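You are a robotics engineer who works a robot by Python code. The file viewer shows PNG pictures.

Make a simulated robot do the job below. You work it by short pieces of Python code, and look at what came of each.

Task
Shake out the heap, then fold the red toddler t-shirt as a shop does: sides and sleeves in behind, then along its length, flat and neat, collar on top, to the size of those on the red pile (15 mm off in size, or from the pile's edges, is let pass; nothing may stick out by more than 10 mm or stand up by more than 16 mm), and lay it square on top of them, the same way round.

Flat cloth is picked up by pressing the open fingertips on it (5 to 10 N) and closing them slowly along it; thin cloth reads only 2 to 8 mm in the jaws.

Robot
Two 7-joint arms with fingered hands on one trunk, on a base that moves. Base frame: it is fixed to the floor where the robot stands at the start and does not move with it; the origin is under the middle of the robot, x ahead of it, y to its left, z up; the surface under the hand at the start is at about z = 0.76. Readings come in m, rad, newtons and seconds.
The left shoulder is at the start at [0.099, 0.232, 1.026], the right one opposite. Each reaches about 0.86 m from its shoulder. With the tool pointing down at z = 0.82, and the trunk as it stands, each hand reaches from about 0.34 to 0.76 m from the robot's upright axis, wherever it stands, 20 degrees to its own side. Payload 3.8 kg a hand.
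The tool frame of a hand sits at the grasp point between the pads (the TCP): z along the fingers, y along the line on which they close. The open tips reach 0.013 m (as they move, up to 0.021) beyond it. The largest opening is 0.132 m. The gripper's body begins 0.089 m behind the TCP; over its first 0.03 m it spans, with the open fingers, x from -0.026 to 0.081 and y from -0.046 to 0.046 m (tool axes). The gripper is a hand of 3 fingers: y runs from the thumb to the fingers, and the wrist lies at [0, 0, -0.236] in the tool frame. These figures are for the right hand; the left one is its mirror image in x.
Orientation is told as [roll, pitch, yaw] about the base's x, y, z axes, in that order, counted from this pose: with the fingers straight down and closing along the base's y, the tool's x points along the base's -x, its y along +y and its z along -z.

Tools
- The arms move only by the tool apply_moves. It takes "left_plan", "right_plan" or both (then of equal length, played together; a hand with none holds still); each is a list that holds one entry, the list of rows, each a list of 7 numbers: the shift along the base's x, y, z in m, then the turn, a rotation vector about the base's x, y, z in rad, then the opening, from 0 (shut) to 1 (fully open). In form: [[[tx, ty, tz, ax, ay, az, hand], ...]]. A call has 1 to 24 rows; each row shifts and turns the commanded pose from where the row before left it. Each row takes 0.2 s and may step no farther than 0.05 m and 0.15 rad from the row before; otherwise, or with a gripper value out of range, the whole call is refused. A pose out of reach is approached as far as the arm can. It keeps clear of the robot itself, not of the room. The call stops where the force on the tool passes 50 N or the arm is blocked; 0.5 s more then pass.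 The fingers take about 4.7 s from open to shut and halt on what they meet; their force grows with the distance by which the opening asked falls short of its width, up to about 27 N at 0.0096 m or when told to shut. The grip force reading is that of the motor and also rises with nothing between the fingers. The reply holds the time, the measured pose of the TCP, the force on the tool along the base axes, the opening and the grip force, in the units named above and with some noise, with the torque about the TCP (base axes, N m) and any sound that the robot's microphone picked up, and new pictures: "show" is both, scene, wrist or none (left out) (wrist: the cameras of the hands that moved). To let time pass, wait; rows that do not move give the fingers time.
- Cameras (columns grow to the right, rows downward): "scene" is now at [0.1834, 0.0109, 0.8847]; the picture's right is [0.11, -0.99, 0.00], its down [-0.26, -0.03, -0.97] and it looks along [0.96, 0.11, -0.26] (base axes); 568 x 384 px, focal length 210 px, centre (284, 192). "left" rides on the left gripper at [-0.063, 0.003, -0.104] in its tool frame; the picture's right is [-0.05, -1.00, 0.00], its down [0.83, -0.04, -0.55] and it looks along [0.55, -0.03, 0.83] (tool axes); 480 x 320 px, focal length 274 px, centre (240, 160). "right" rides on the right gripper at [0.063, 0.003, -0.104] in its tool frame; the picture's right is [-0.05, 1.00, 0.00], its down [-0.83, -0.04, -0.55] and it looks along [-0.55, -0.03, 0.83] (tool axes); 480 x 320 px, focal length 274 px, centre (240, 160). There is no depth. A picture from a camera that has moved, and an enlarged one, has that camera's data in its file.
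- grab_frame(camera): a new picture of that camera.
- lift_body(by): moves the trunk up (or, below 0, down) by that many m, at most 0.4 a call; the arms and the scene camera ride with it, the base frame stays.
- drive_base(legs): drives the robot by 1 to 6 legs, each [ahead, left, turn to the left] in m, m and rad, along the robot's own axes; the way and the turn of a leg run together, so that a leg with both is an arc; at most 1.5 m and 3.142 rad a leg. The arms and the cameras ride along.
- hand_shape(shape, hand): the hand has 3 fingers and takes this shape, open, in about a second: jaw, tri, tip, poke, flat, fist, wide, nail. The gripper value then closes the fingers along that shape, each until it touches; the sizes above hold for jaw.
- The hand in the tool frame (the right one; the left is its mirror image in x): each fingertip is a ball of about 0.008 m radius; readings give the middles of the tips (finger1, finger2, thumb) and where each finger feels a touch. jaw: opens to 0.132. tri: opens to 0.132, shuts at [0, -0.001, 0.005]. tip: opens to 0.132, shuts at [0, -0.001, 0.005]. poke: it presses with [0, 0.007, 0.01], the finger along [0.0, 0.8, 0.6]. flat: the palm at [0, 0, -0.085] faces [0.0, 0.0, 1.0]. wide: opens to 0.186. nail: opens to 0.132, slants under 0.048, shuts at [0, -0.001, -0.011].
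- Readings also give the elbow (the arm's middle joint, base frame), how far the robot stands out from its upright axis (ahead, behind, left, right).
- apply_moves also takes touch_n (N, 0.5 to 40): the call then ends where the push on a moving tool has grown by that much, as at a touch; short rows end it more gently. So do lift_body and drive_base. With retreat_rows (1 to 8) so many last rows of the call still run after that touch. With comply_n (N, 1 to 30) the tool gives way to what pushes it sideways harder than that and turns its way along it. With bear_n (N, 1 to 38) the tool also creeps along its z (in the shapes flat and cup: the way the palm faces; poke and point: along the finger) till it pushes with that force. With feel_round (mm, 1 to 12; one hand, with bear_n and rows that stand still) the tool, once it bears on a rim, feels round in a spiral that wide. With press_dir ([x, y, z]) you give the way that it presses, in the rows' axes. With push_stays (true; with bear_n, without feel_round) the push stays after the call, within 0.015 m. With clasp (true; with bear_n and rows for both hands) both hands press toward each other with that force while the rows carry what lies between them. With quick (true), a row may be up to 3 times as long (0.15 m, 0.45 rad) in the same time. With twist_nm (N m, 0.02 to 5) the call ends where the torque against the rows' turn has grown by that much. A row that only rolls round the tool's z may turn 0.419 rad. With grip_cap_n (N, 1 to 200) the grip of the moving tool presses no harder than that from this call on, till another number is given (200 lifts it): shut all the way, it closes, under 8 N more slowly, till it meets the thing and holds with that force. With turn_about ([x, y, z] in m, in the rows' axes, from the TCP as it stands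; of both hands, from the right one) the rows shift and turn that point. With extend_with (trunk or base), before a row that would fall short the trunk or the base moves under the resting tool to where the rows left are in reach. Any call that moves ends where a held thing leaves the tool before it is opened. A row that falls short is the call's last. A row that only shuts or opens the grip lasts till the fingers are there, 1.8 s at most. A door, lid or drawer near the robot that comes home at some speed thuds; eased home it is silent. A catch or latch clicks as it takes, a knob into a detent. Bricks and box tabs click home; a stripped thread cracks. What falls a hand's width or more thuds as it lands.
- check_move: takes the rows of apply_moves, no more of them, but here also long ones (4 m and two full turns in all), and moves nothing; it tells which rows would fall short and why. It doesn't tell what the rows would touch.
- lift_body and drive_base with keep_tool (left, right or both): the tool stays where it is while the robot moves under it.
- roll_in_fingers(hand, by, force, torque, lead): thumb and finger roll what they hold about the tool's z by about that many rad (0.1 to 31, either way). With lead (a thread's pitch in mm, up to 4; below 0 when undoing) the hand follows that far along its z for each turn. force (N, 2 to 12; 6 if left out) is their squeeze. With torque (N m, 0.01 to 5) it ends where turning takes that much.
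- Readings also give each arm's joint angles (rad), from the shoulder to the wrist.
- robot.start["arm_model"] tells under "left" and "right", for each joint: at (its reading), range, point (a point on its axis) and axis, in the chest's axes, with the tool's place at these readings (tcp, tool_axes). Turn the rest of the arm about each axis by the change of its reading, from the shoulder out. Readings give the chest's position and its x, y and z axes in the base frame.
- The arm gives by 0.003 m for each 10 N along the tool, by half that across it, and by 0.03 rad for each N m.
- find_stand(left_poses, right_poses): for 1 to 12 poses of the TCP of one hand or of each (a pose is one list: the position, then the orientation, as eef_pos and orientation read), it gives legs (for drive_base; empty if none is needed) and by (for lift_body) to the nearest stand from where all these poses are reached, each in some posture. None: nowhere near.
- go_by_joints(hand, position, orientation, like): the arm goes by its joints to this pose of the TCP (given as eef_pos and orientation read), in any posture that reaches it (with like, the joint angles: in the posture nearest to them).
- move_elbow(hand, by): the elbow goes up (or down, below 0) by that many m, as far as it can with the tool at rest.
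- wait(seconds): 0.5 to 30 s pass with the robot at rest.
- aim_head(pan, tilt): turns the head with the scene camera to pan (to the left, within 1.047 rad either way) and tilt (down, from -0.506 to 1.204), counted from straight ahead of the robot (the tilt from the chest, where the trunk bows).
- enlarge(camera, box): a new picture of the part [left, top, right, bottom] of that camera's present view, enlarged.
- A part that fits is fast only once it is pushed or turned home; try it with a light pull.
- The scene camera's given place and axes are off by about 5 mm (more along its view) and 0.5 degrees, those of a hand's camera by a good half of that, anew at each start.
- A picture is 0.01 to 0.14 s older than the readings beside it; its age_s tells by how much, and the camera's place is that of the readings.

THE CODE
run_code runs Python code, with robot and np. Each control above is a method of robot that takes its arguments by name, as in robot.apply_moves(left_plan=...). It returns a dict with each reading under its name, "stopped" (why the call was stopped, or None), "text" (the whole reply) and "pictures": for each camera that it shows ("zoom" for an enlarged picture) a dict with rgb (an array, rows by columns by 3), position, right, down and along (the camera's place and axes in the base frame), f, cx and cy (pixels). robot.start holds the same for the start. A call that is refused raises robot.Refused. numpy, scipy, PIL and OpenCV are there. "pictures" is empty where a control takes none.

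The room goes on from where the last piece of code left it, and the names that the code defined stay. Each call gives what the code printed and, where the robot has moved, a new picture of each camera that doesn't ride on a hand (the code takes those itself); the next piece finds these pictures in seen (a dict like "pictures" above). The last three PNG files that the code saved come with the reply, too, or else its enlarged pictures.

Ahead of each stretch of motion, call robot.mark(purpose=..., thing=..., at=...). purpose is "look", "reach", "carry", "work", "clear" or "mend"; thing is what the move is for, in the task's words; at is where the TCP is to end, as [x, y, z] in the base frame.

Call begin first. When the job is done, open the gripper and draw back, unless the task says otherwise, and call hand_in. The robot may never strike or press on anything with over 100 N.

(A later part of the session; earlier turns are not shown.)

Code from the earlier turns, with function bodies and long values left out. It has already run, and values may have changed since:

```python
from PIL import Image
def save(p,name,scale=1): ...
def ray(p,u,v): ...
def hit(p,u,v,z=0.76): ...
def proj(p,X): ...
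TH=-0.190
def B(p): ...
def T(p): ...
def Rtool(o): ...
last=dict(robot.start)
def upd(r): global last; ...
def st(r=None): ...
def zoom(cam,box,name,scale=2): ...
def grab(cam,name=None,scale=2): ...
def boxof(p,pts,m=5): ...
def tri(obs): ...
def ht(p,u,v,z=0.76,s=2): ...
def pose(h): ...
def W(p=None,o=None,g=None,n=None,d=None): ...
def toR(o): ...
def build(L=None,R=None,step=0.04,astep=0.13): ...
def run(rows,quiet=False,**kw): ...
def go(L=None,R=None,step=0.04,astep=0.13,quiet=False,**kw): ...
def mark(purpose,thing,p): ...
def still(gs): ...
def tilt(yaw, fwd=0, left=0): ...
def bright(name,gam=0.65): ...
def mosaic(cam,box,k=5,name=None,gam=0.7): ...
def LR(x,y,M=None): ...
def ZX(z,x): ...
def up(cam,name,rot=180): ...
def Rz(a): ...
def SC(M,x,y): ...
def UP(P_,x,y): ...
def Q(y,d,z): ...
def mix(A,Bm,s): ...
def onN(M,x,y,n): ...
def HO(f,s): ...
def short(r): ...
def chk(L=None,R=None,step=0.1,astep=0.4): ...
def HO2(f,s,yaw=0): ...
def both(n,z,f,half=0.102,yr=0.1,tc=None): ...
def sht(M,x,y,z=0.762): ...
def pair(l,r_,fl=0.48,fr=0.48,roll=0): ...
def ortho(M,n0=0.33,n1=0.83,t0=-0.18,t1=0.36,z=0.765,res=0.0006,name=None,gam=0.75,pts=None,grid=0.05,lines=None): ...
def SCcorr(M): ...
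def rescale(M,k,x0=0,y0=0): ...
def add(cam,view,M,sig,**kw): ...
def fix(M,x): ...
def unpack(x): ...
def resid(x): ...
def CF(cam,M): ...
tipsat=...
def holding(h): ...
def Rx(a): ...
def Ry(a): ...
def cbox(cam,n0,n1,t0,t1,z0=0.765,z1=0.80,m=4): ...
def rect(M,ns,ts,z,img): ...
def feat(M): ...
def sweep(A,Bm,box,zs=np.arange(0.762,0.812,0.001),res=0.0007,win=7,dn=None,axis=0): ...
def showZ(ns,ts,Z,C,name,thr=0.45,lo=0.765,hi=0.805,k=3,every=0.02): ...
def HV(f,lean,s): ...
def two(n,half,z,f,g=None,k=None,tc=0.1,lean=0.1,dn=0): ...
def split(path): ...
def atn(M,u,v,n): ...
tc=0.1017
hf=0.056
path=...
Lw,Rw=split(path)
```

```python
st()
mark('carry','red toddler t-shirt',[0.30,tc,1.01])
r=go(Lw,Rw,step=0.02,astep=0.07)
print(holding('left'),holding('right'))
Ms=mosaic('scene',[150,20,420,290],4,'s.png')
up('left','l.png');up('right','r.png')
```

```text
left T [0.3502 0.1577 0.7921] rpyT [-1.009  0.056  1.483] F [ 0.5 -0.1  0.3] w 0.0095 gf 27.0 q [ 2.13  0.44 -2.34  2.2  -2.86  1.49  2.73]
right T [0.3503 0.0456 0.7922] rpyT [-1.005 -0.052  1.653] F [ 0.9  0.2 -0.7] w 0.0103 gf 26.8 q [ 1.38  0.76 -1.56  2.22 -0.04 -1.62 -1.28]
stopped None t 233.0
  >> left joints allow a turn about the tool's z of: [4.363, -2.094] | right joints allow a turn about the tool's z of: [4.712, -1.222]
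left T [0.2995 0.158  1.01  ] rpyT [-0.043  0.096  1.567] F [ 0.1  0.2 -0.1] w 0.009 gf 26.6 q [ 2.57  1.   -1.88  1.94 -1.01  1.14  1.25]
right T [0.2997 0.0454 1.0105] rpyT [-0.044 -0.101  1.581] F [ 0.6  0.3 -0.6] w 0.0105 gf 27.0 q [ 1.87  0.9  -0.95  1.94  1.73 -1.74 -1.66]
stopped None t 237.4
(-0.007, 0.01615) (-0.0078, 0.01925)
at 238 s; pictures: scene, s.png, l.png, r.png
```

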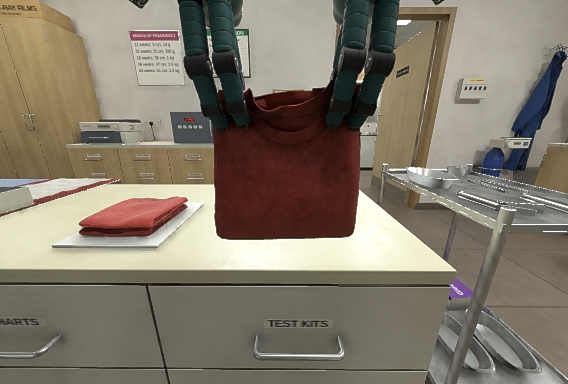

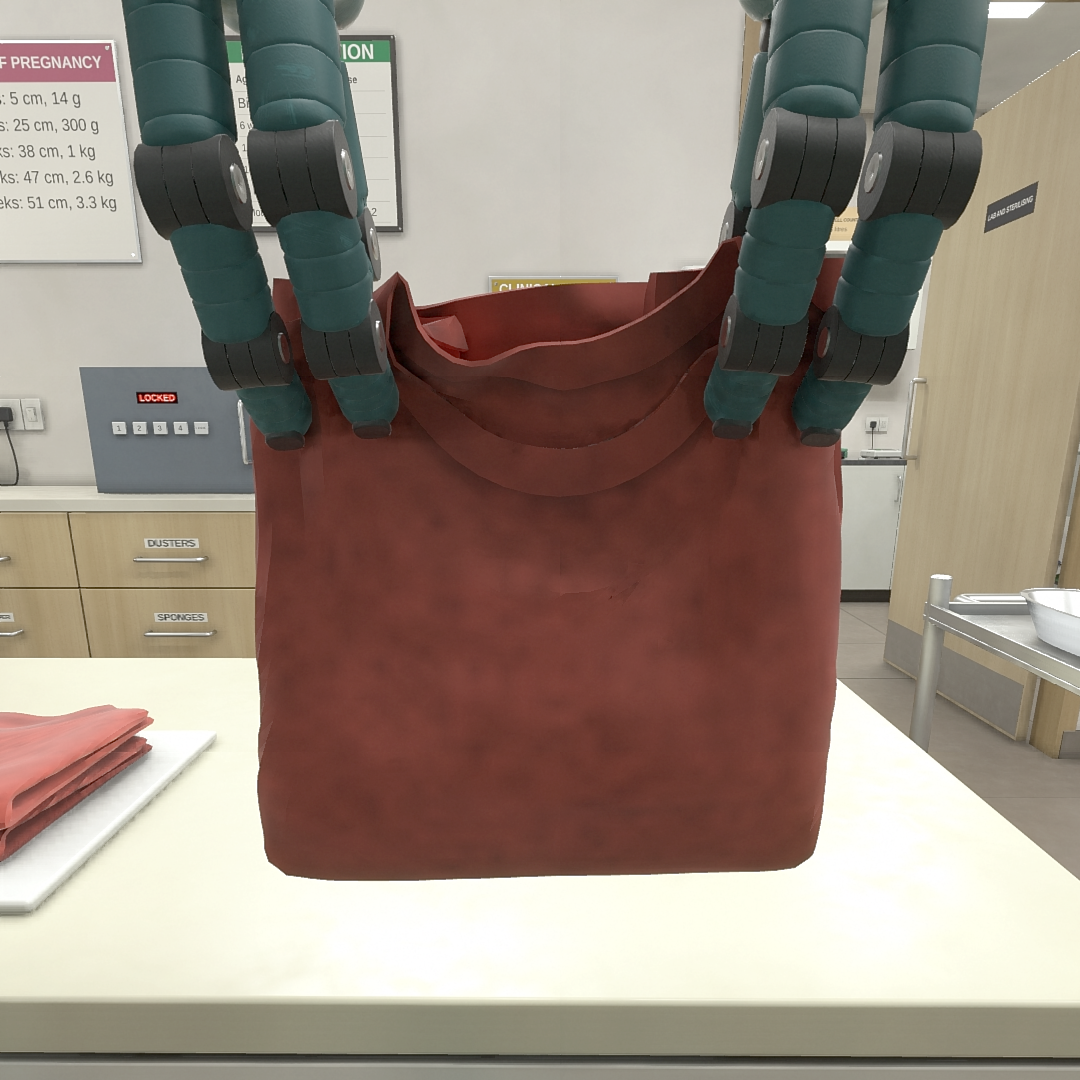

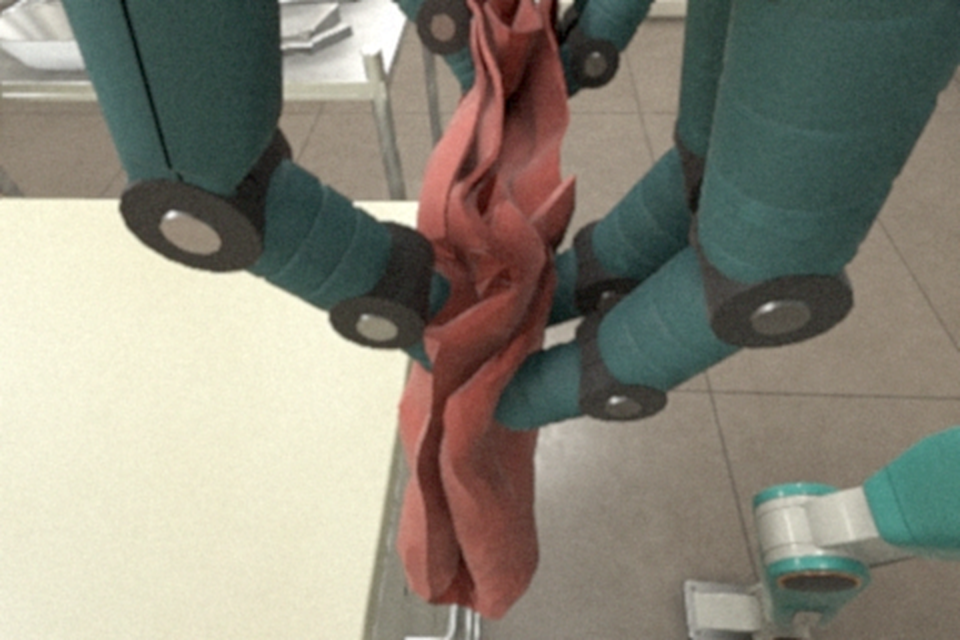

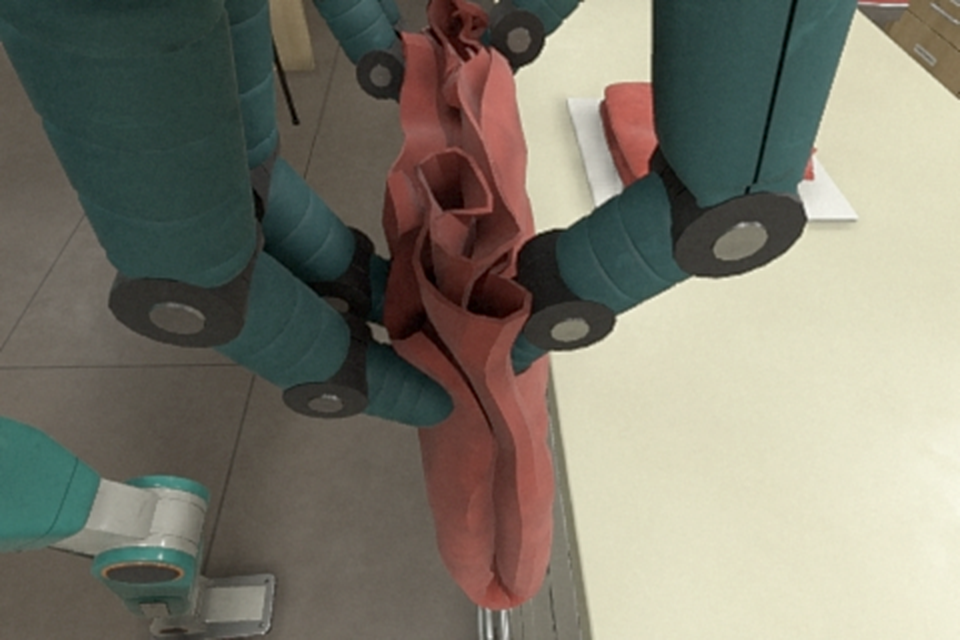

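```python
Mc=CF('scene',Ms)
print('cam',T(Mc['position']))
for h in('left','right'):
    for q in tipsat(h,0): print(h,q.round(4),proj(Mc,B(q)).round())
for nm,(u,v),n in [('neckL',(398,272),0.29),('neckR',(738,238),0.29),('hemL',(275,279),0.305),('hemR',(840,259),0.305),('hem mid',(560,283),0.31),('back neck',(560,343),0.29),('front neck',(560,447),0.288),
   ('L top',(254,450),0.297),('R top',(841,450),0.297),('L mid',(257,650),0.297),('R mid',(837,650),0.297),('L low',(260,810),0.297),('R low',(823,810),0.297),('botL',(300,878),0.292),('botM',(540,877),0.292),('botR',(790,869),0.292)]:
    print(nm,atn(Mc,u,v,n).round(4))
print({k:last[k] for k in last if k.startswith(('robot','trunk','chest','head','stands'))})
print(T([last['robot x, y, heading'][0],last['robot x, y, heading'][1],0]))
```

```text
cam [0.065  0.1029 0.9997]
left [0.2904 0.1698 1.0035] [286. 419.]
left [0.2907 0.1458 1.0081] [378. 400.]
left [0.3066 0.1584 1.0094] [343. 398.]
right [0.2889 0.0342 1.0054] [818. 409.]
right [0.288  0.0575 1.0069] [727. 403.]
right [0.3075 0.0457 1.0103] [756. 393.]
neckL [0.29   0.1391 1.0377]
neckR [0.29   0.0567 1.0447]
hemL [0.305  0.1738 1.0387]
hemR [0.305  0.027  1.0427]
hem mid [0.31   0.0992 1.0382]
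back neck [0.29   0.0994 1.0214]
front neck [0.288  0.0994 0.9965]
L top [0.297  0.181  0.9959]
R top [0.297  0.0247 0.9954]
L mid [0.297  0.1857 0.9408]
R mid [0.297  0.0202 0.9406]
L low [0.297  0.1899 0.8906]
R low [0.297  0.0195 0.8909]
botL [0.292  0.178  0.8703]
botM [0.292  0.1048 0.8709]
botR [0.292  0.0293 0.8738]
{'trunk travel left (down, up)': [-0.413, 0.068], 'robot x, y, heading': [-0.111, 0.1225, -0.181], 'stands out': [0.49, 0.28, 0.42, 0.43], 'chest position': [-0.0836, 0.1178, 1.1152], 'chest axes': [[0.9118, -0.1697, -0.3739], [0.1829, 0.9831, 0.0], [0.3676, -0.0684, 0.9275]], 'head pan, tilt': [-0.002, 0.298]}
[-0.1321  0.0993  0.    ]
at 238 s; pictures: none, as the robot has not moved
```

```python
bn=-0.132
for base_n in (0.10,0.117):
    o=bn-base_n
    for ff in (-0.6,-0.75,-0.9):
        path=[two(0.49+o,hf,0.97,-0.2,tc=tc),two(0.52+o,hf,0.93,-0.4,tc=tc),two(0.58+o,hf,0.88,ff*0.85,tc=tc),two(0.623+o,hf,0.835,ff,tc=tc),two(0.66+o,hf,0.835,ff*0.8,tc=tc),two(0.69+o,hf,0.87,-0.3,tc=tc)]
        Lw,Rw=split(path);print(base_n,ff);chk(Lw,Rw)
Pr=CF('right',grab('right'));Pl=CF('left',grab('left'))
for z in(0.03,0.06,0.1): print('foot',T(hit(Pr,480-272/2,320-575/2,z)).round(3),T(hit(Pl,480-688/2,320-585/2,z)).round(3))
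```

```text
0.1 -0.6
['every row is in reach']
0.1 -0.75
['left hand would fall short: row 4, 5, 6 (row 4: joint 6 at its end (1 is at the shoulder); short by 0.016 m and 0.035 rad; another posture of the arm ', 'right hand would fall short: row 4, 5 (row 4: joint 6 at its end (1 is at the shoulder); short by 0.015 m and 0.017 rad; another posture of the arm re']
0.1 -0.9
['left hand would fall short: row 4, 5, 6 (row 4: joint 6 at its end (1 is at the shoulder); short by 0.039 m and 0.087 rad; another posture of the arm ', 'right hand would fall short: row 4, 5, 6 (row 4: joint 6 at its end (1 is at the shoulder); short by 0.039 m and 0.087 rad; another posture of the arm']
0.117 -0.6
['every row is in reach']
0.117 -0.75
['left hand would fall short: row 5 (row 5: joint 6 at its end (1 is at the shoulder); short by 0.038 m and 0.14 rad; another posture of the arm reaches', 'right hand would fall short: row 5 (row 5: joint 6 at its end (1 is at the shoulder); short by 0.024 m and 0.087 rad; another posture of the arm reach']
0.117 -0.9
['left hand would fall short: row 4, 5, 6 (row 4: joint 6 at its end (1 is at the shoulder); short by 0.026 m and 0.052 rad; another posture of the arm ', 'right hand would fall short: row 4, 5, 6 (row 4: joint 6 at its end (1 is at the shoulder); short by 0.026 m and 0.052 rad; another posture of the arm']
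foot [-0.028  0.262  0.03 ] [-0.029 -0.04   0.03 ]
foot [-0.019  0.254  0.06 ] [-0.02  -0.032  0.06 ]
foot [-0.007  0.243  0.1  ] [-0.008 -0.022  0.1  ]
at 238 s; pictures: scene
```

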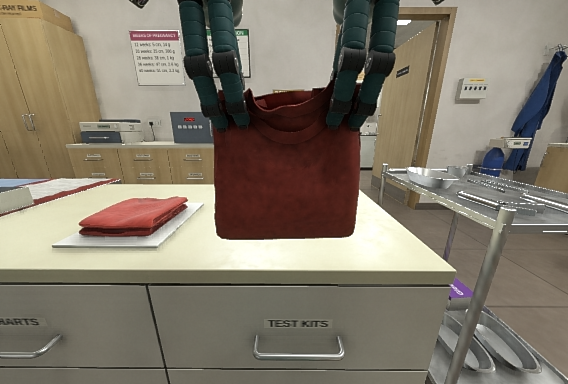

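```python
for z in(0.3,0.35,0.4,0.45,0.5): print('knee',T(hit(Pr,480-208/2,320-510/2,z)).round(3),T(hit(Pl,480-754/2,320-515/2,z)).round(3))
print('foot ctr',T(hit(Pr,480-240/2,320-603/2,0.03)).round(3),T(hit(Pl,480-720/2,320-612/2,0.03)).round(3))
for z in(0.35,0.4,0.45): print('knee ctr',T(hit(Pr,480-150/2,320-520/2,z)).round(3),T(hit(Pl,480-812/2,320-530/2,z)).round(3))
```

```text
knee [-0.056  0.281  0.3  ] [-0.06 -0.07  0.3 ]
knee [-0.034  0.262  0.35 ] [-0.039 -0.051  0.35 ]
knee [-0.013  0.243  0.4  ] [-0.017 -0.033  0.4  ]
knee [0.009 0.223 0.45 ] [ 0.005 -0.014  0.45 ]
knee [0.031 0.204 0.5  ] [0.027 0.005 0.5  ]
foot ctr [-0.074  0.217  0.03 ] [-0.076  0.002  0.03 ]
knee ctr [-0.107  0.25   0.35 ] [-0.109 -0.034  0.35 ]
knee ctr [-0.081  0.232  0.4  ] [-0.082 -0.016  0.4  ]
knee ctr [-0.054  0.213  0.45 ] [-0.056  0.001  0.45 ]
at 238 s; pictures: none, as the robot has not moved
```

```python
x,y,hd=last['robot x, y, heading']
tgt=B([0.112,0.474,0]);d=tgt[:2]-np.array([x,y]);hm=(hd+TH)/2
leg=[float(d[0]*np.cos(hm)+d[1]*np.sin(hm)),float(-d[0]*np.sin(hm)+d[1]*np.cos(hm)),float(TH-hd)]
print(leg)
mark('carry','red toddler t-shirt',[0.544,0.477,1.01])
r=upd(robot.drive_base(legs=[leg]));st()
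x,y,hd=last['robot x, y, heading'];print(T([x,y,0]),hd)
print(holding('left'),holding('right'))
up('left','l.png');up('right','r.png')
Ms=mosaic('scene',[130,20,440,384],3,'s.png')
```

```text
[0.24582121233592238, 0.37356540916180525, -0.009000000000000008]
left T [0.5431 0.5189 1.0103] rpyT [-0.043  0.096  1.567] F [-0.2  0.1 -0.1] w 0.009 gf 27.3 q [ 2.57  1.   -1.88  1.94 -1.01  1.14  1.25]
right T [0.5431 0.4066 1.0103] rpyT [-0.044 -0.101  1.581] F [ 0.5  0.2 -0.8] w 0.0105 gf 27.2 q [ 1.87  0.9  -0.95  1.94  1.73 -1.74 -1.66]
stopped None t 241.5
[0.1108 0.4641 0.    ] -0.182
(-0.007, 0.01615) (-0.0078, 0.01925)
at 242 s; pictures: scene, l.png, r.png, s.png
```

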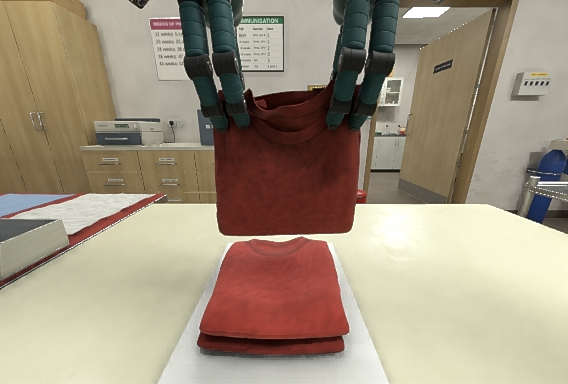

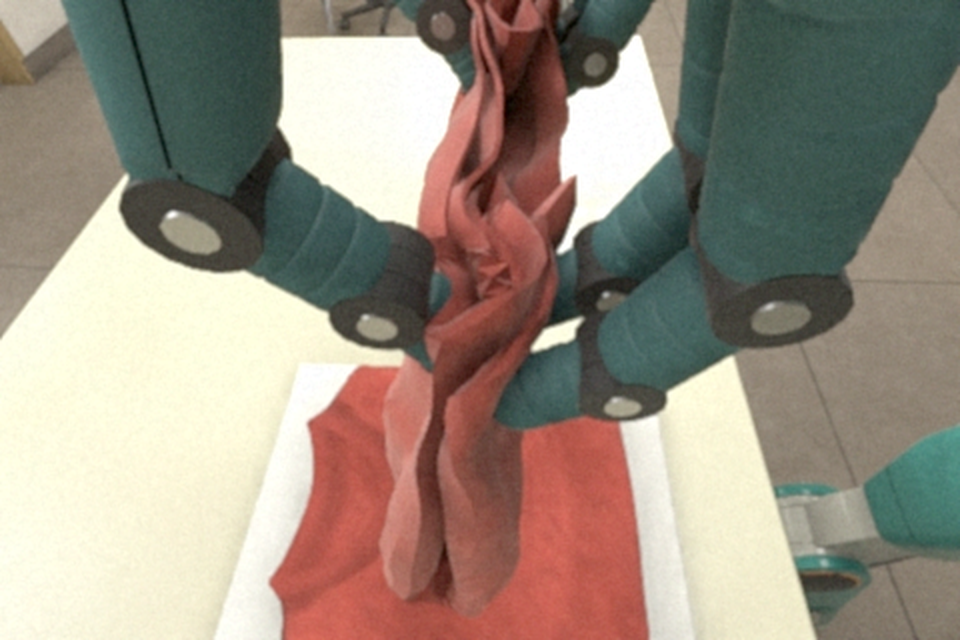

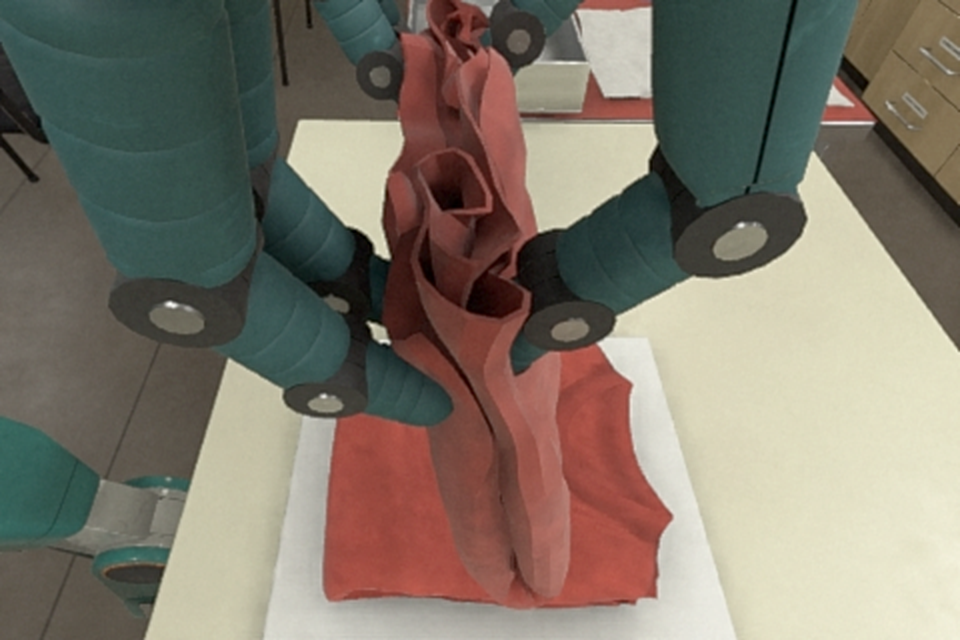

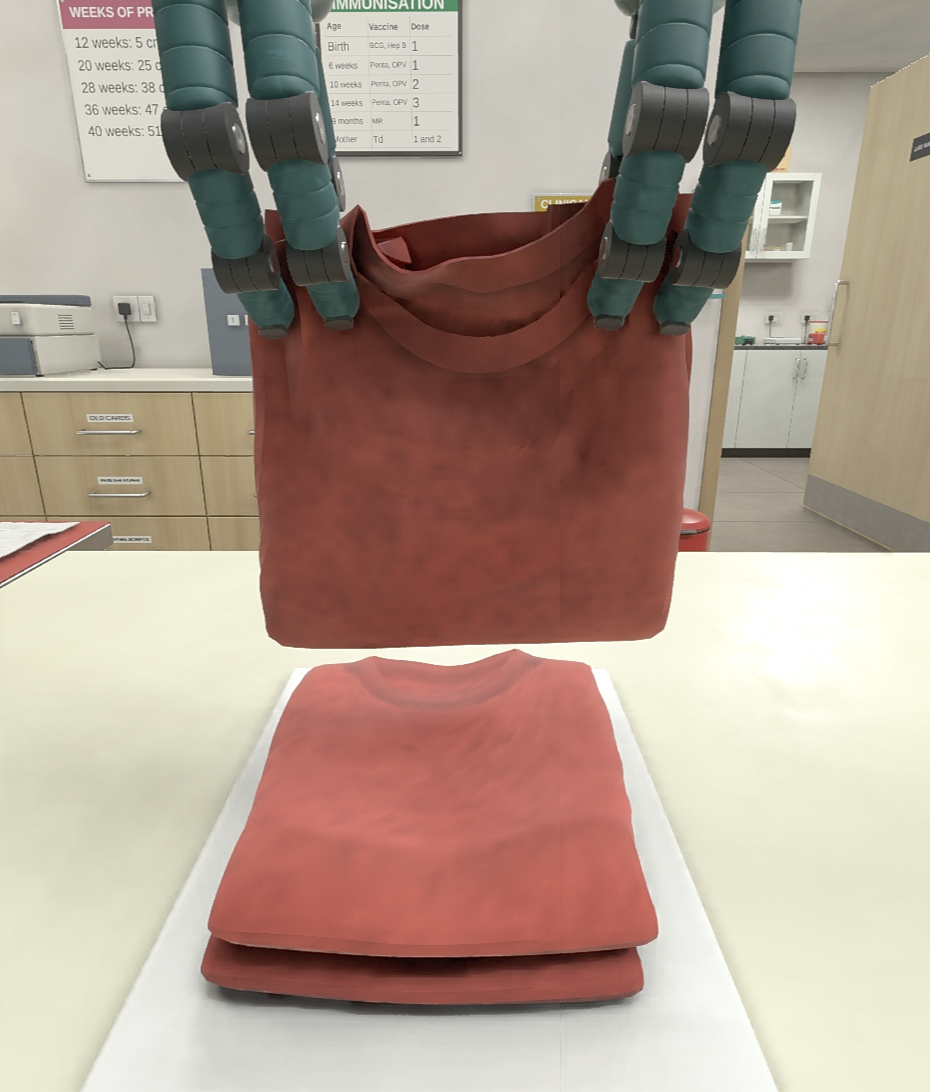

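```python
Mp=CF('scene',mosaic('scene',[170,215,390,384],5,'s.png'))
Lp=CF('left',mosaic('left',[120,0,380,160],4,'l.png'))
Rp=CF('right',mosaic('right',[110,0,370,160],4,'r.png'))
print(T(Mp['position']),T(Lp['position']),T(Rp['position']))
```

```text
[0.3091 0.4647 0.9997] [0.5348 0.5928 1.1055] [0.5381 0.3328 1.1056]
at 242 s; pictures: s.png, l.png, r.png
```

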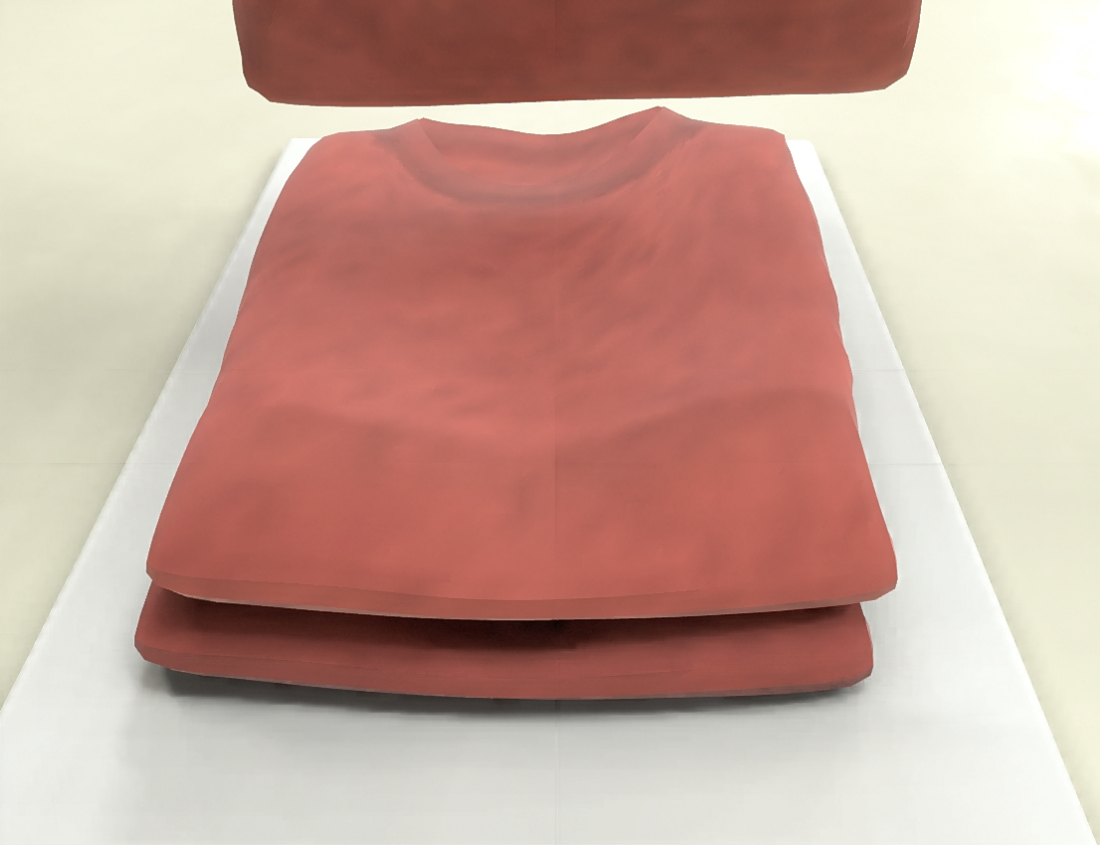

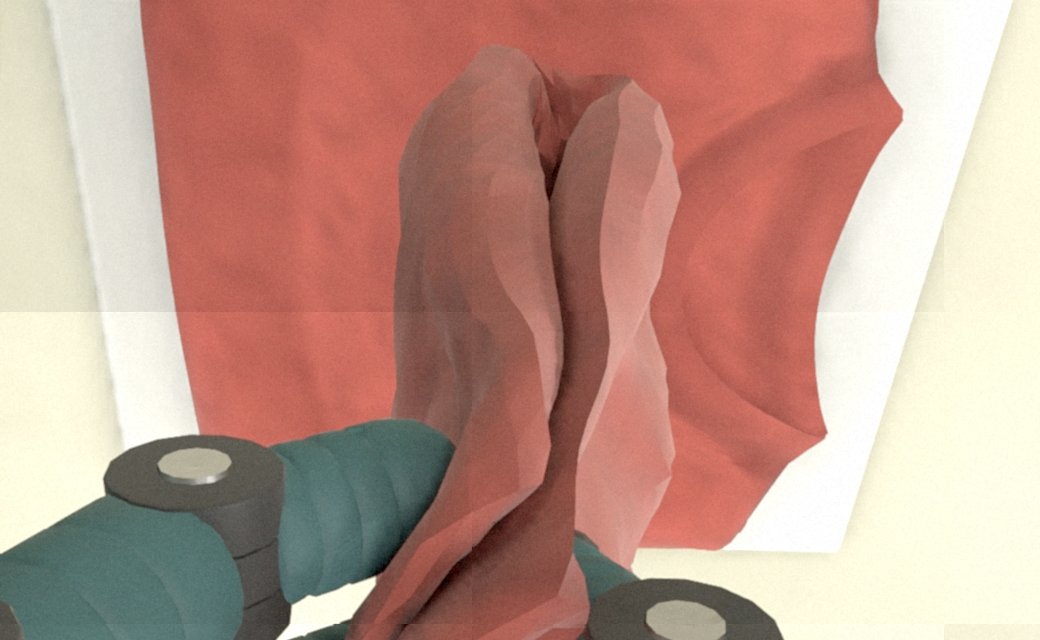

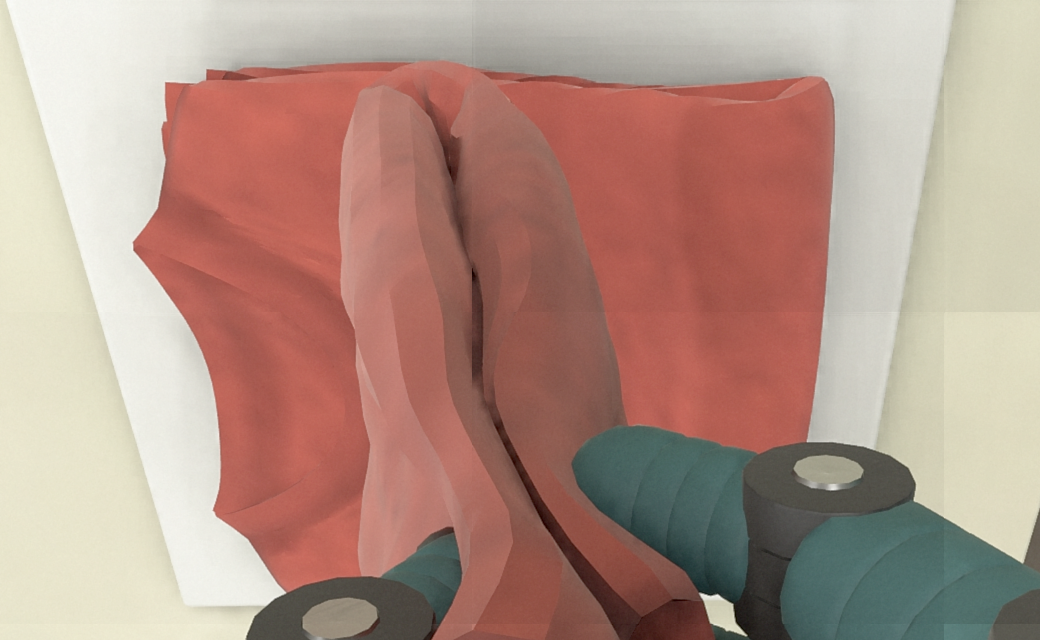

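```python
print('neckL',tri([(Mp,421,118),(Lp,903,116),(Rp,214,511)]))
print('neckR',tri([(Mp,662,106),(Lp,827,436),(Rp,133,245)]))
print('neckL hands',tri([(Lp,903,116),(Rp,214,511)]),'neckR hands',tri([(Lp,827,436),(Rp,133,245)]))
print('shR',tri([(Mp,783,137),(Lp,722,549),(Rp,184,85)]))
print('foldR',tri([(Mp,897,580),(Rp,826,80)]))
for z in (0.80,0.805):
    print(z,[T(hit(Mp,u,v,z)).round(4) for u,v in[(147,570),(897,582),(520,612),(325,136),(783,136),(230,340),(845,340)]])
    print('  R fold',[T(hit(Rp,u,v,z)).round(4) for u,v in[(833,100),(826,280),(810,440),(166,84),(500,85)]])
    print('  L fold',[T(hit(Lp,u,v,z)).round(4) for u,v in[(141,2),(163,220),(198,430),(878,5)]])
print('lower',[T(hit(Mp,u,v,0.783)).round(4) for u,v in[(135,645),(873,668),(520,690)]])
print('board',T(hit(Mp,290,139,0.77)).round(4),T(hit(Mp,812,141,0.77)).round(4),T(hit(Lp,840,552,0.77)).round(4),T(hit(Rp,186,605,0.77)).round(4))
a=ortho(Mp,0.44,0.71,0.35,0.61,z=0.804,res=0.0005,grid=0.02);b=ortho(Lp,0.44,0.71,0.35,0.61,z=0.804,res=0.0005,grid=0.02);c=ortho(Rp,0.44,0.71,0.35,0.61,z=0.804,res=0.0005,grid=0.02)
Image.fromarray(np.hstack([b,a,c])).save('o.png')
```

```text
neckL (array([0.6595, 0.525 , 0.8031]), array([0.001 , 0.0009, 0.0009]))
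neckR (array([0.6607, 0.435 , 0.8081]), array([0.0013, 0.0012, 0.0011]))
neckL hands (array([0.6591, 0.5246, 0.8052]), array([0.0002, 0.0002])) neckR hands (array([0.6601, 0.4351, 0.8108]), array([0.0001, 0.0001]))
shR (array([0.6354, 0.3947, 0.8106]), array([0.0017, 0.0017, 0.0017]))
foldR (array([0.4756, 0.4014, 0.8   ]), array([0.0016, 0.0016]))
0.8 [array([0.4756, 0.5555, 0.8   ]), array([0.4743, 0.4001, 0.8   ]), array([0.4672, 0.4772, 0.8   ]), array([0.6498, 0.5594, 0.8   ]), array([0.6507, 0.3913, 0.8   ]), array([0.5435, 0.5601, 0.8   ]), array([0.5448, 0.394 , 0.8   ])]
  R fold [array([0.4739, 0.4075, 0.8   ]), array([0.4695, 0.4544, 0.8   ]), array([0.4677, 0.5052, 0.8   ]), array([0.6448, 0.3979, 0.8   ]), array([0.5585, 0.4011, 0.8   ])]
  L fold [array([0.4669, 0.5411, 0.8   ]), array([0.4654, 0.4893, 0.8   ]), array([0.4677, 0.4257, 0.8   ]), array([0.6472, 0.5484, 0.8   ])]
0.805 [array([0.4715, 0.5533, 0.805 ]), array([0.4702, 0.4018, 0.805 ]), array([0.4632, 0.4769, 0.805 ]), array([0.6412, 0.557 , 0.805 ]), array([0.6422, 0.3931, 0.805 ]), array([0.5377, 0.5577, 0.805 ]), array([0.5389, 0.3957, 0.805 ])]
  R fold [array([0.475 , 0.4063, 0.805 ]), array([0.4706, 0.4524, 0.805 ]), array([0.4688, 0.5024, 0.805 ]), array([0.643 , 0.3969, 0.805 ]), array([0.5582, 0.4   , 0.805 ])]
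  L fold [array([0.468, 0.542, 0.805]), array([0.4665, 0.491 , 0.805 ]), array([0.4688, 0.4285, 0.805 ]), array([0.6453, 0.5491, 0.805 ])]
lower [array([0.4726, 0.5589, 0.783 ]), array([0.4692, 0.405 , 0.783 ]), array([0.4641, 0.4774, 0.783 ])]
board [0.6984 0.5878 0.77  ] [0.6981 0.3689 0.77  ] [0.6947 0.3648 0.77  ] [0.6944 0.5904 0.77  ]
at 242 s; pictures: o.png
```

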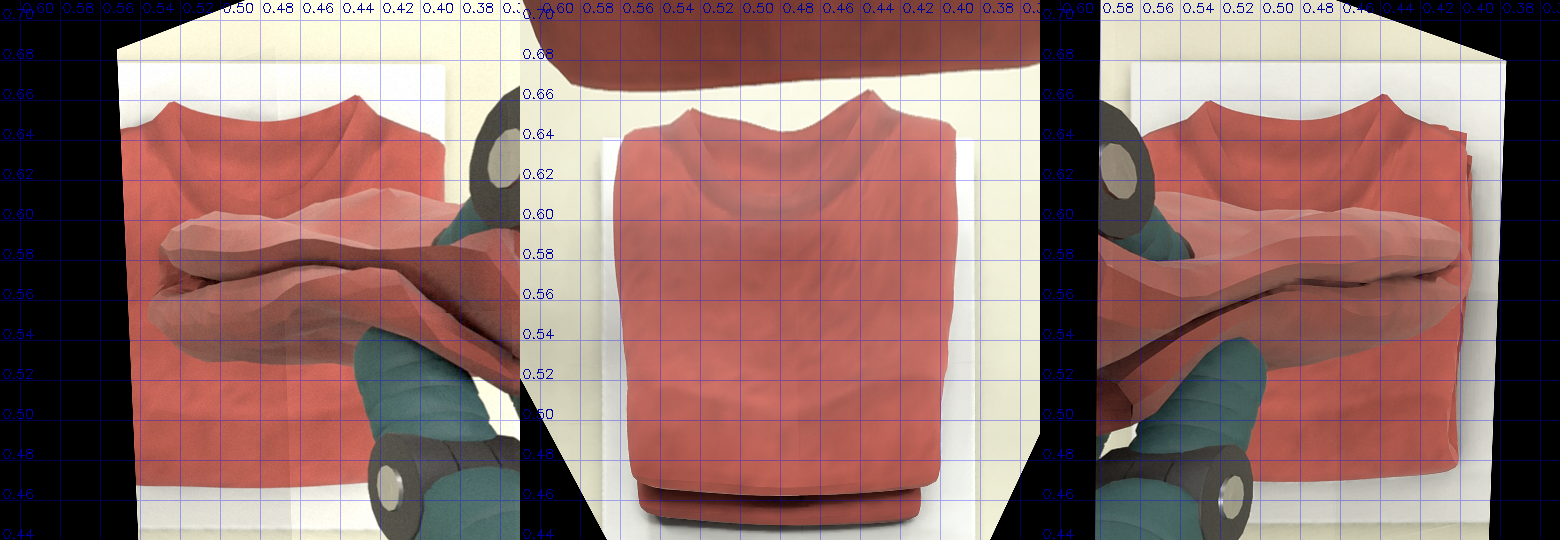

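```python
Mh=CF('scene',mosaic('scene',[195,70,385,250],6,'s.png',gam=0.55))
Lh=CF('left',mosaic('left',[170,0,320,220],5,None))
Rh=CF('right',mosaic('right',[170,0,320,220],5,None))
Image.fromarray(np.hstack([Lh['rgb'],Rh['rgb']])).save('lr.png')
```

```text
at 242 s; pictures: s.png, lr.png
```

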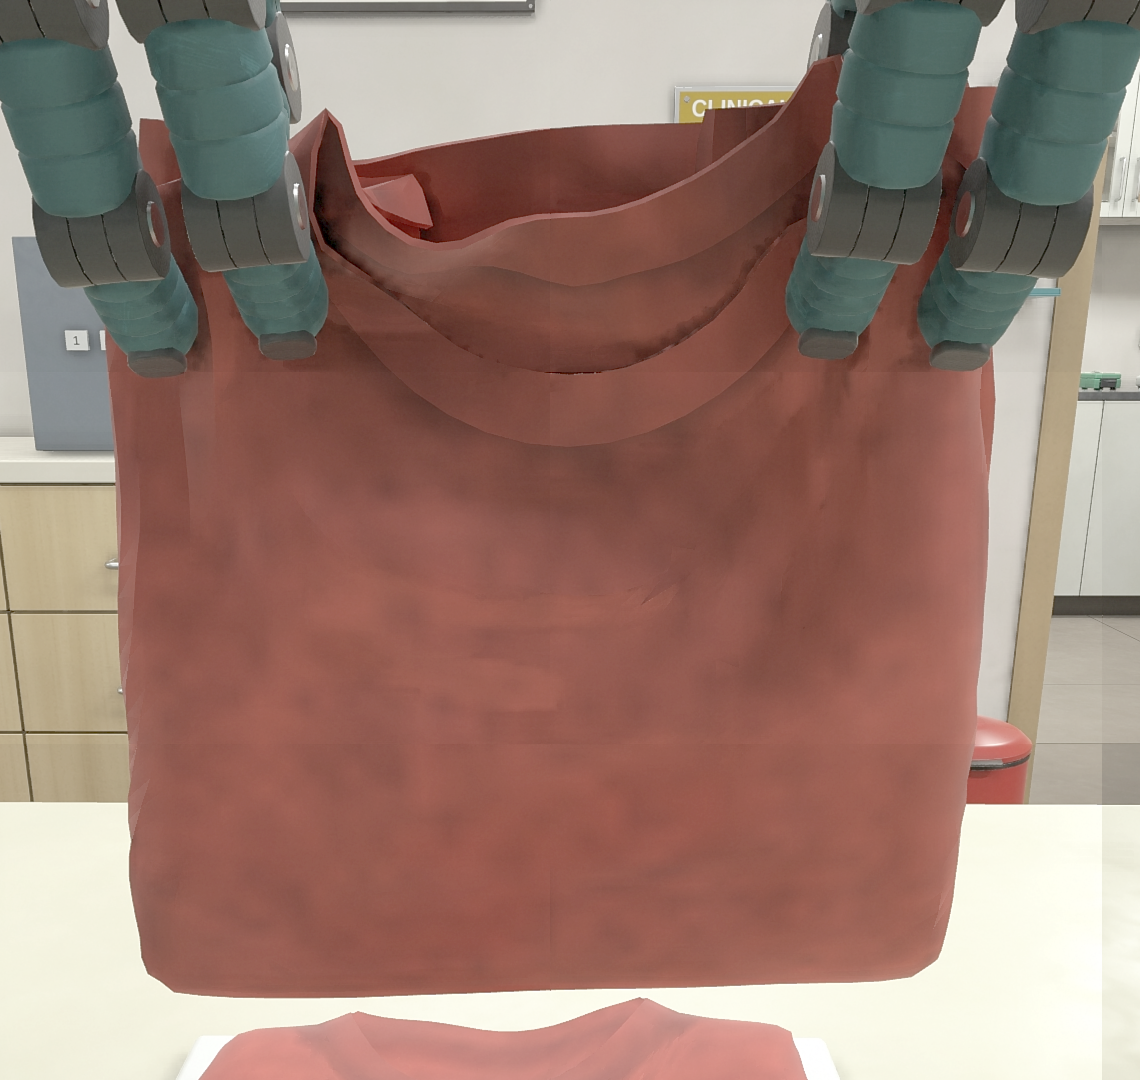

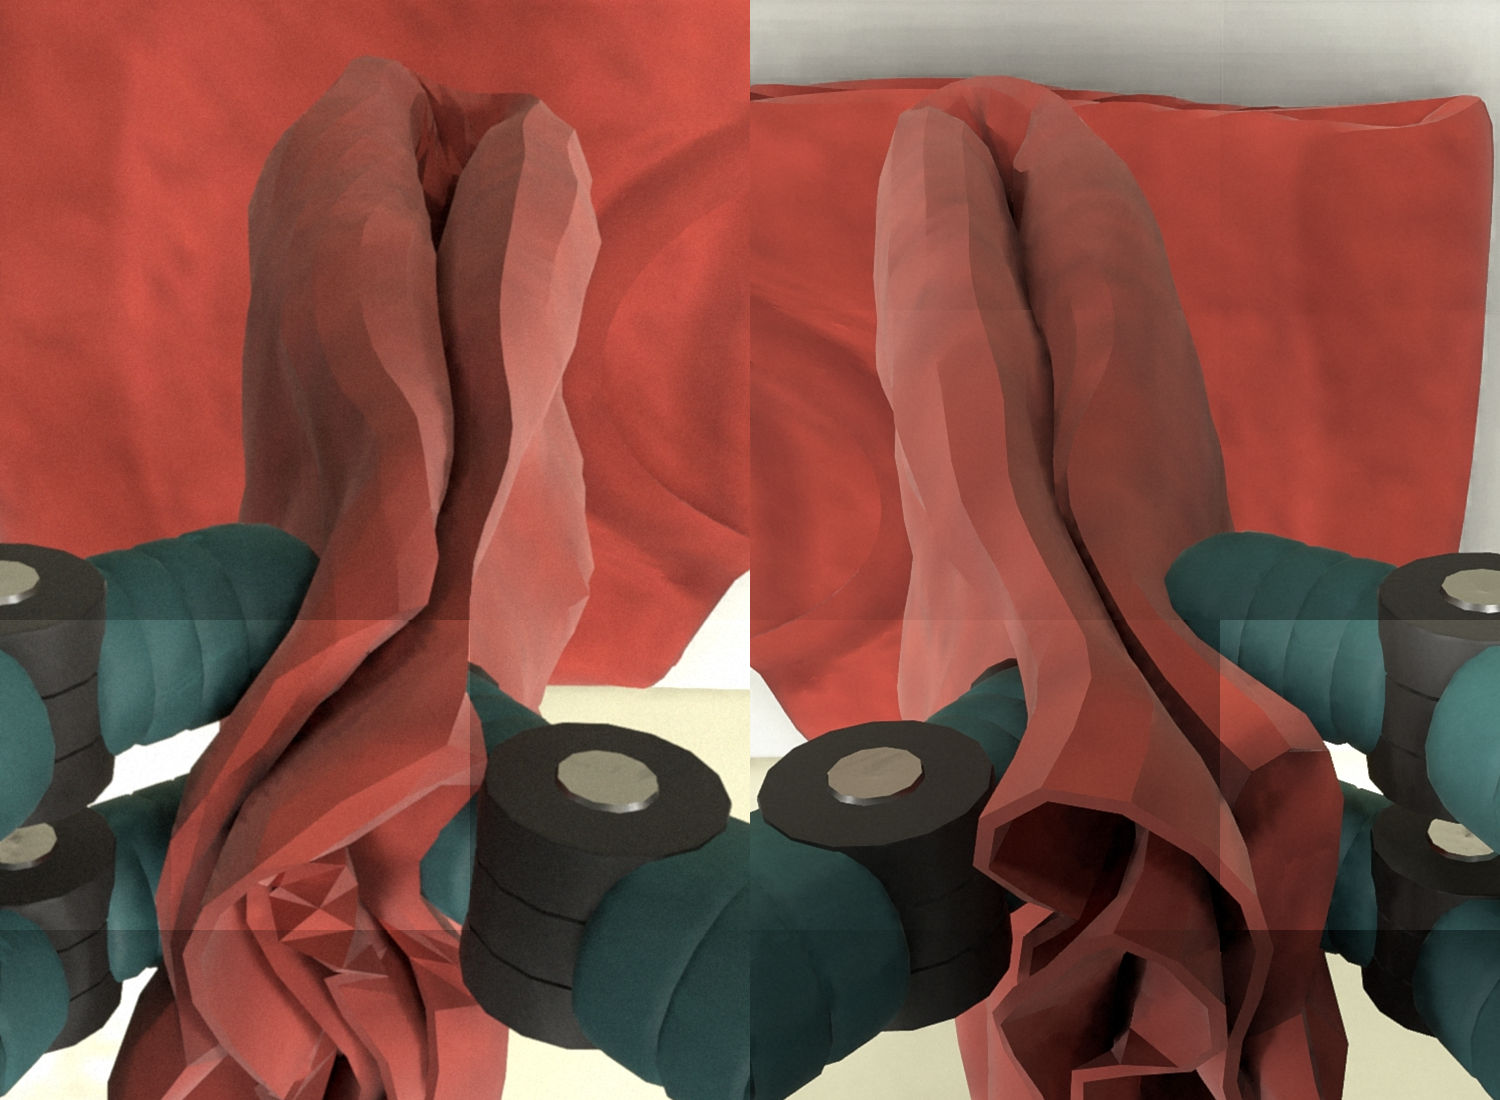

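```python
print('botL',tri([(Mh,143,965),(Lh,372,57)]))
print('botL2',tri([(Mh,130,860),(Lh,362,62)]))
print('botR',tri([(Mh,940,958),(Rh,990-750,76)]))
print('botR2',tri([(Mh,952,890),(Rh,1050-750,115)]))
print('shR',tri([(Mh,965,150),(Rh,1322-750,750)]))
for nm,(u,v),n in [('L top',(108,380),0.545),('R top',(995,400),0.548),('L mid',(121,640),0.545),('R mid',(981,640),0.548),('botM',(550,991),0.55),('neckL',(326,108),0.532),('neckR',(835,56),0.535),('hem',(600,125),0.555),('hemL',(141,118),0.548),('hemR',(990,87),0.55),('front neck',(570,373),0.532)]:
    print(nm,atn(Mh,u,v,n).round(4))
```

```text
botL (array([0.5487, 0.5502, 0.8757]), array([0.0006, 0.0006]))
botL2 (array([0.5468, 0.5521, 0.8997]), array([0.0015, 0.0015]))
botR (array([0.566 , 0.3789, 0.8696]), array([0.0021, 0.0021]))
botR2 (array([0.5556, 0.3807, 0.8905]), array([0.0014, 0.0014]))
shR (array([0.5284, 0.3959, 1.0284]), array([0.0031, 0.0031]))
L top [0.545  0.5448 0.9949]
R top [0.548  0.3831 0.9908]
L mid [0.545  0.5472 0.9467]
R mid [0.548  0.3812 0.9459]
botM [0.55   0.4645 0.8689]
neckL [0.532  0.5007 1.0373]
neckR [0.535  0.4187 1.045 ]
hem [0.555  0.4557 1.0382]
hemL [0.548  0.5356 1.0386]
hemR [0.55   0.3886 1.043 ]
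front neck [0.532  0.4612 0.9961]
at 242 s; pictures: none, as the robot has not moved
```

```python
tc=0.4765
path=[two(0.52,hf,0.995,-0.15,tc=tc-0.005,dn=-0.0004),two(0.50,hf,0.968,-0.35,tc=tc,dn=-0.0008)]
Lw,Rw=split(path)
if chk(Lw,Rw):
    mark('carry','red toddler t-shirt',[0.50,tc,0.968])
    go(Lw,Rw,step=0.012,astep=0.05)
    Ms=CF('scene',mosaic('scene',[150,90,400,384],4,'s.png',gam=0.6))
    Pl=CF('left',up('left','l.png'));Pr=CF('right',up('right','r.png'))
```

```text
['every row is in reach']
  >> left joints allow a turn about the tool's z of: [4.363, -2.443] | right joints allow a turn about the tool's z of: [5.411, -1.396]
left T [0.499  0.5327 0.9675] rpyT [0.351 0.096 1.607] F [-0.2  0.1 -0.2] w 0.0082 gf 27.3 q [ 2.37  0.97 -1.85  1.84 -0.76  1.28  1.09]
right T [0.501 0.422 0.968] rpyT [ 0.351 -0.094  1.536] F [ 0.7  0.  -0.6] w 0.0101 gf 27.2 q [ 1.76  0.8  -0.98  1.78  1.95 -1.78 -1.67]
stopped None t 243.9
at 245 s; pictures: scene, s.png, l.png, r.png
```

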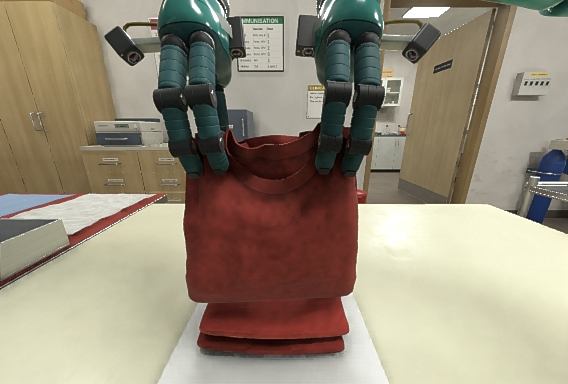

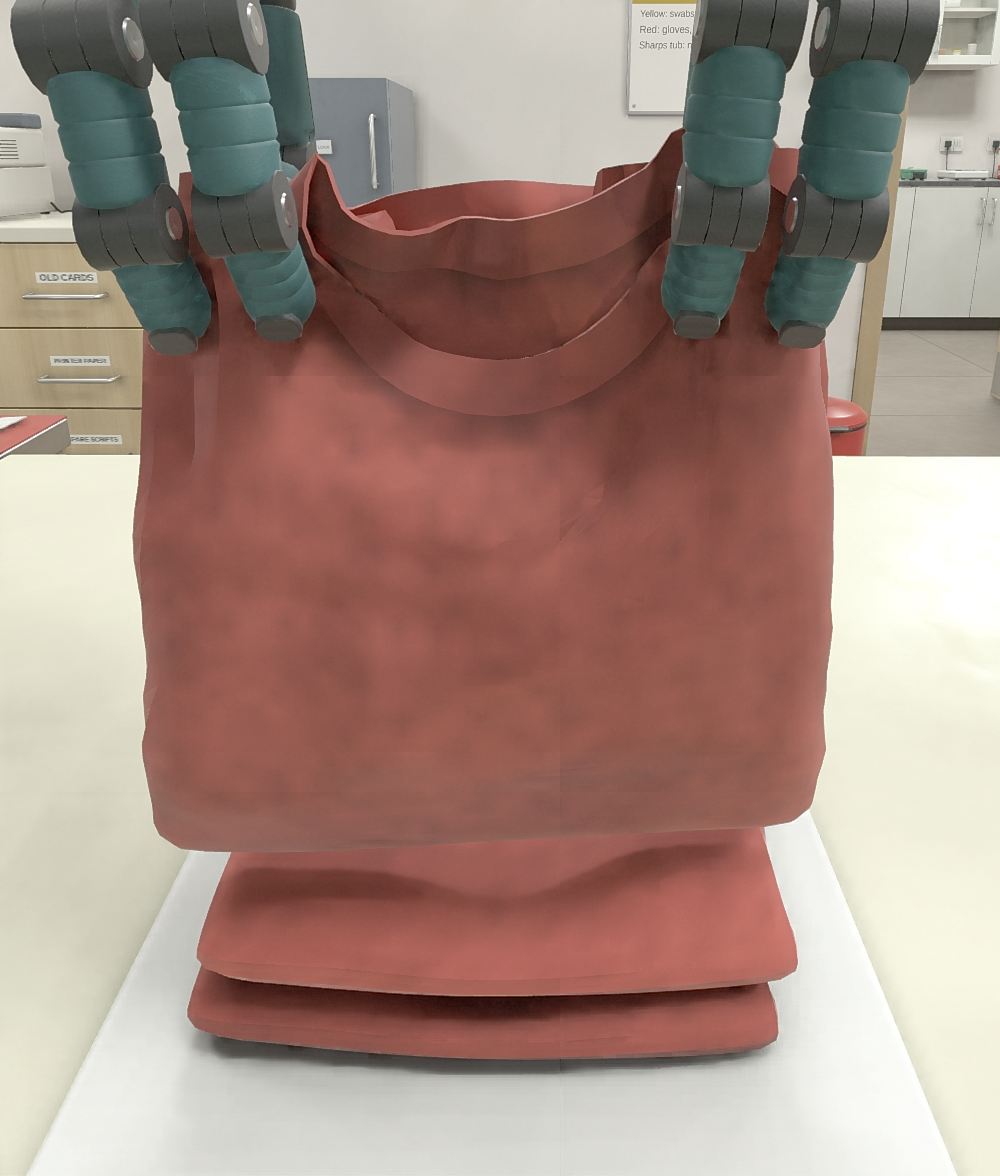

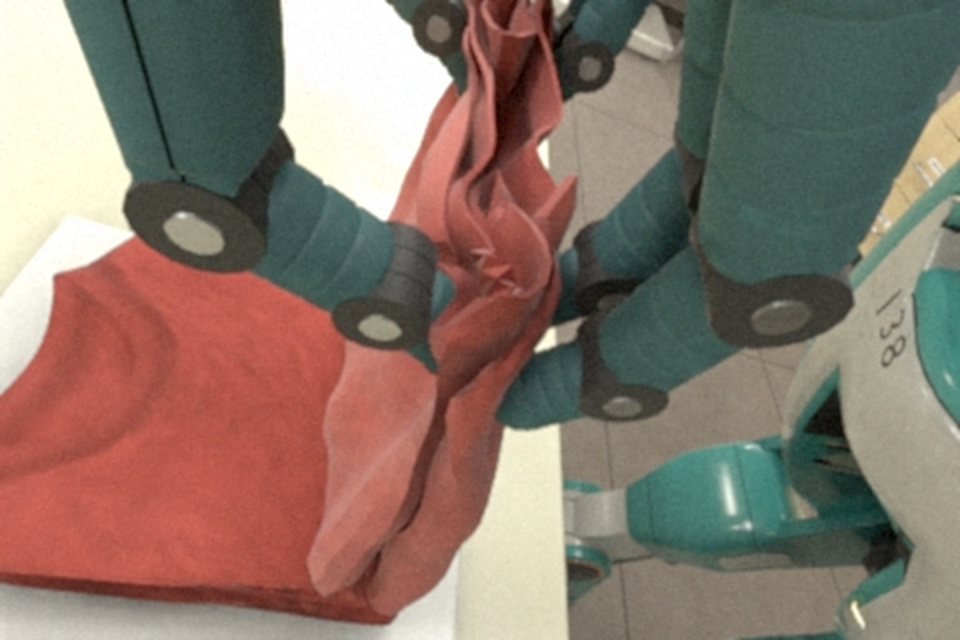

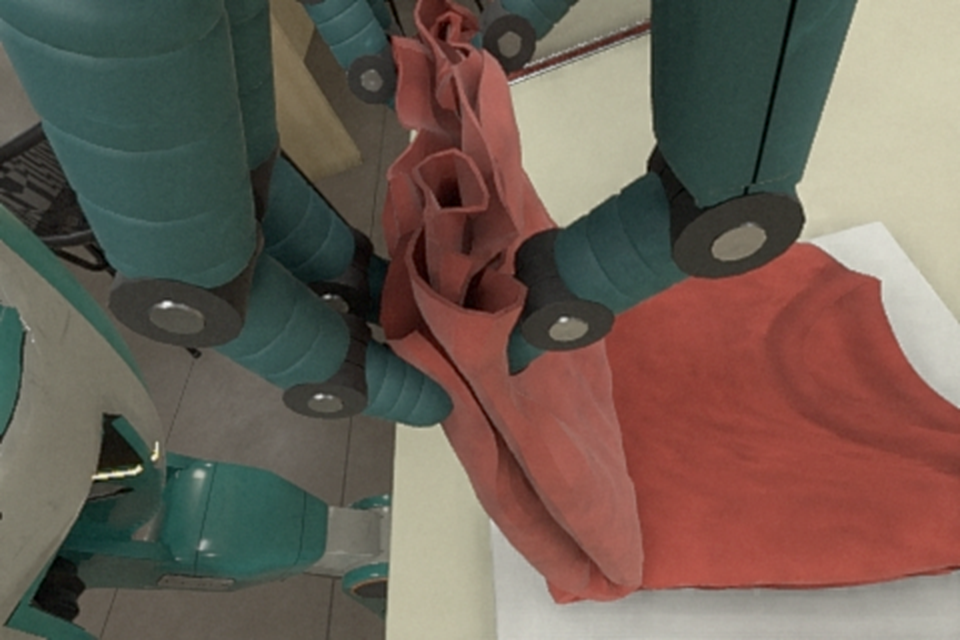

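```python
def hp(u,v): return 480-u/2,320-v/2
print('botL',tri([(Ms,158,833),(Pl,*hp(385,612))]))
print('botR',tri([(Ms,812,805),(Pr,*hp(598,598))]))
print('farL',T(hit(Pl,*hp(316,590),0.85)).round(4),'farR',T(hit(Pr,*hp(638,585),0.85)).round(4))
print('pile foldR',tri([(Ms,797,962),(Pr,*hp(557,601))]))
```

```text
botL (array([0.4828, 0.5633, 0.8334]), array([0.0012, 0.0012]))
botR (array([0.498 , 0.3939, 0.8298]), array([0.0018, 0.0018]))
farL [0.5112 0.5618 0.85  ] farR [0.516  0.3936 0.85  ]
pile foldR (array([0.476 , 0.4014, 0.8002]), array([0.0015, 0.0015]))
at 245 s; pictures: none, as the robot has not moved
```

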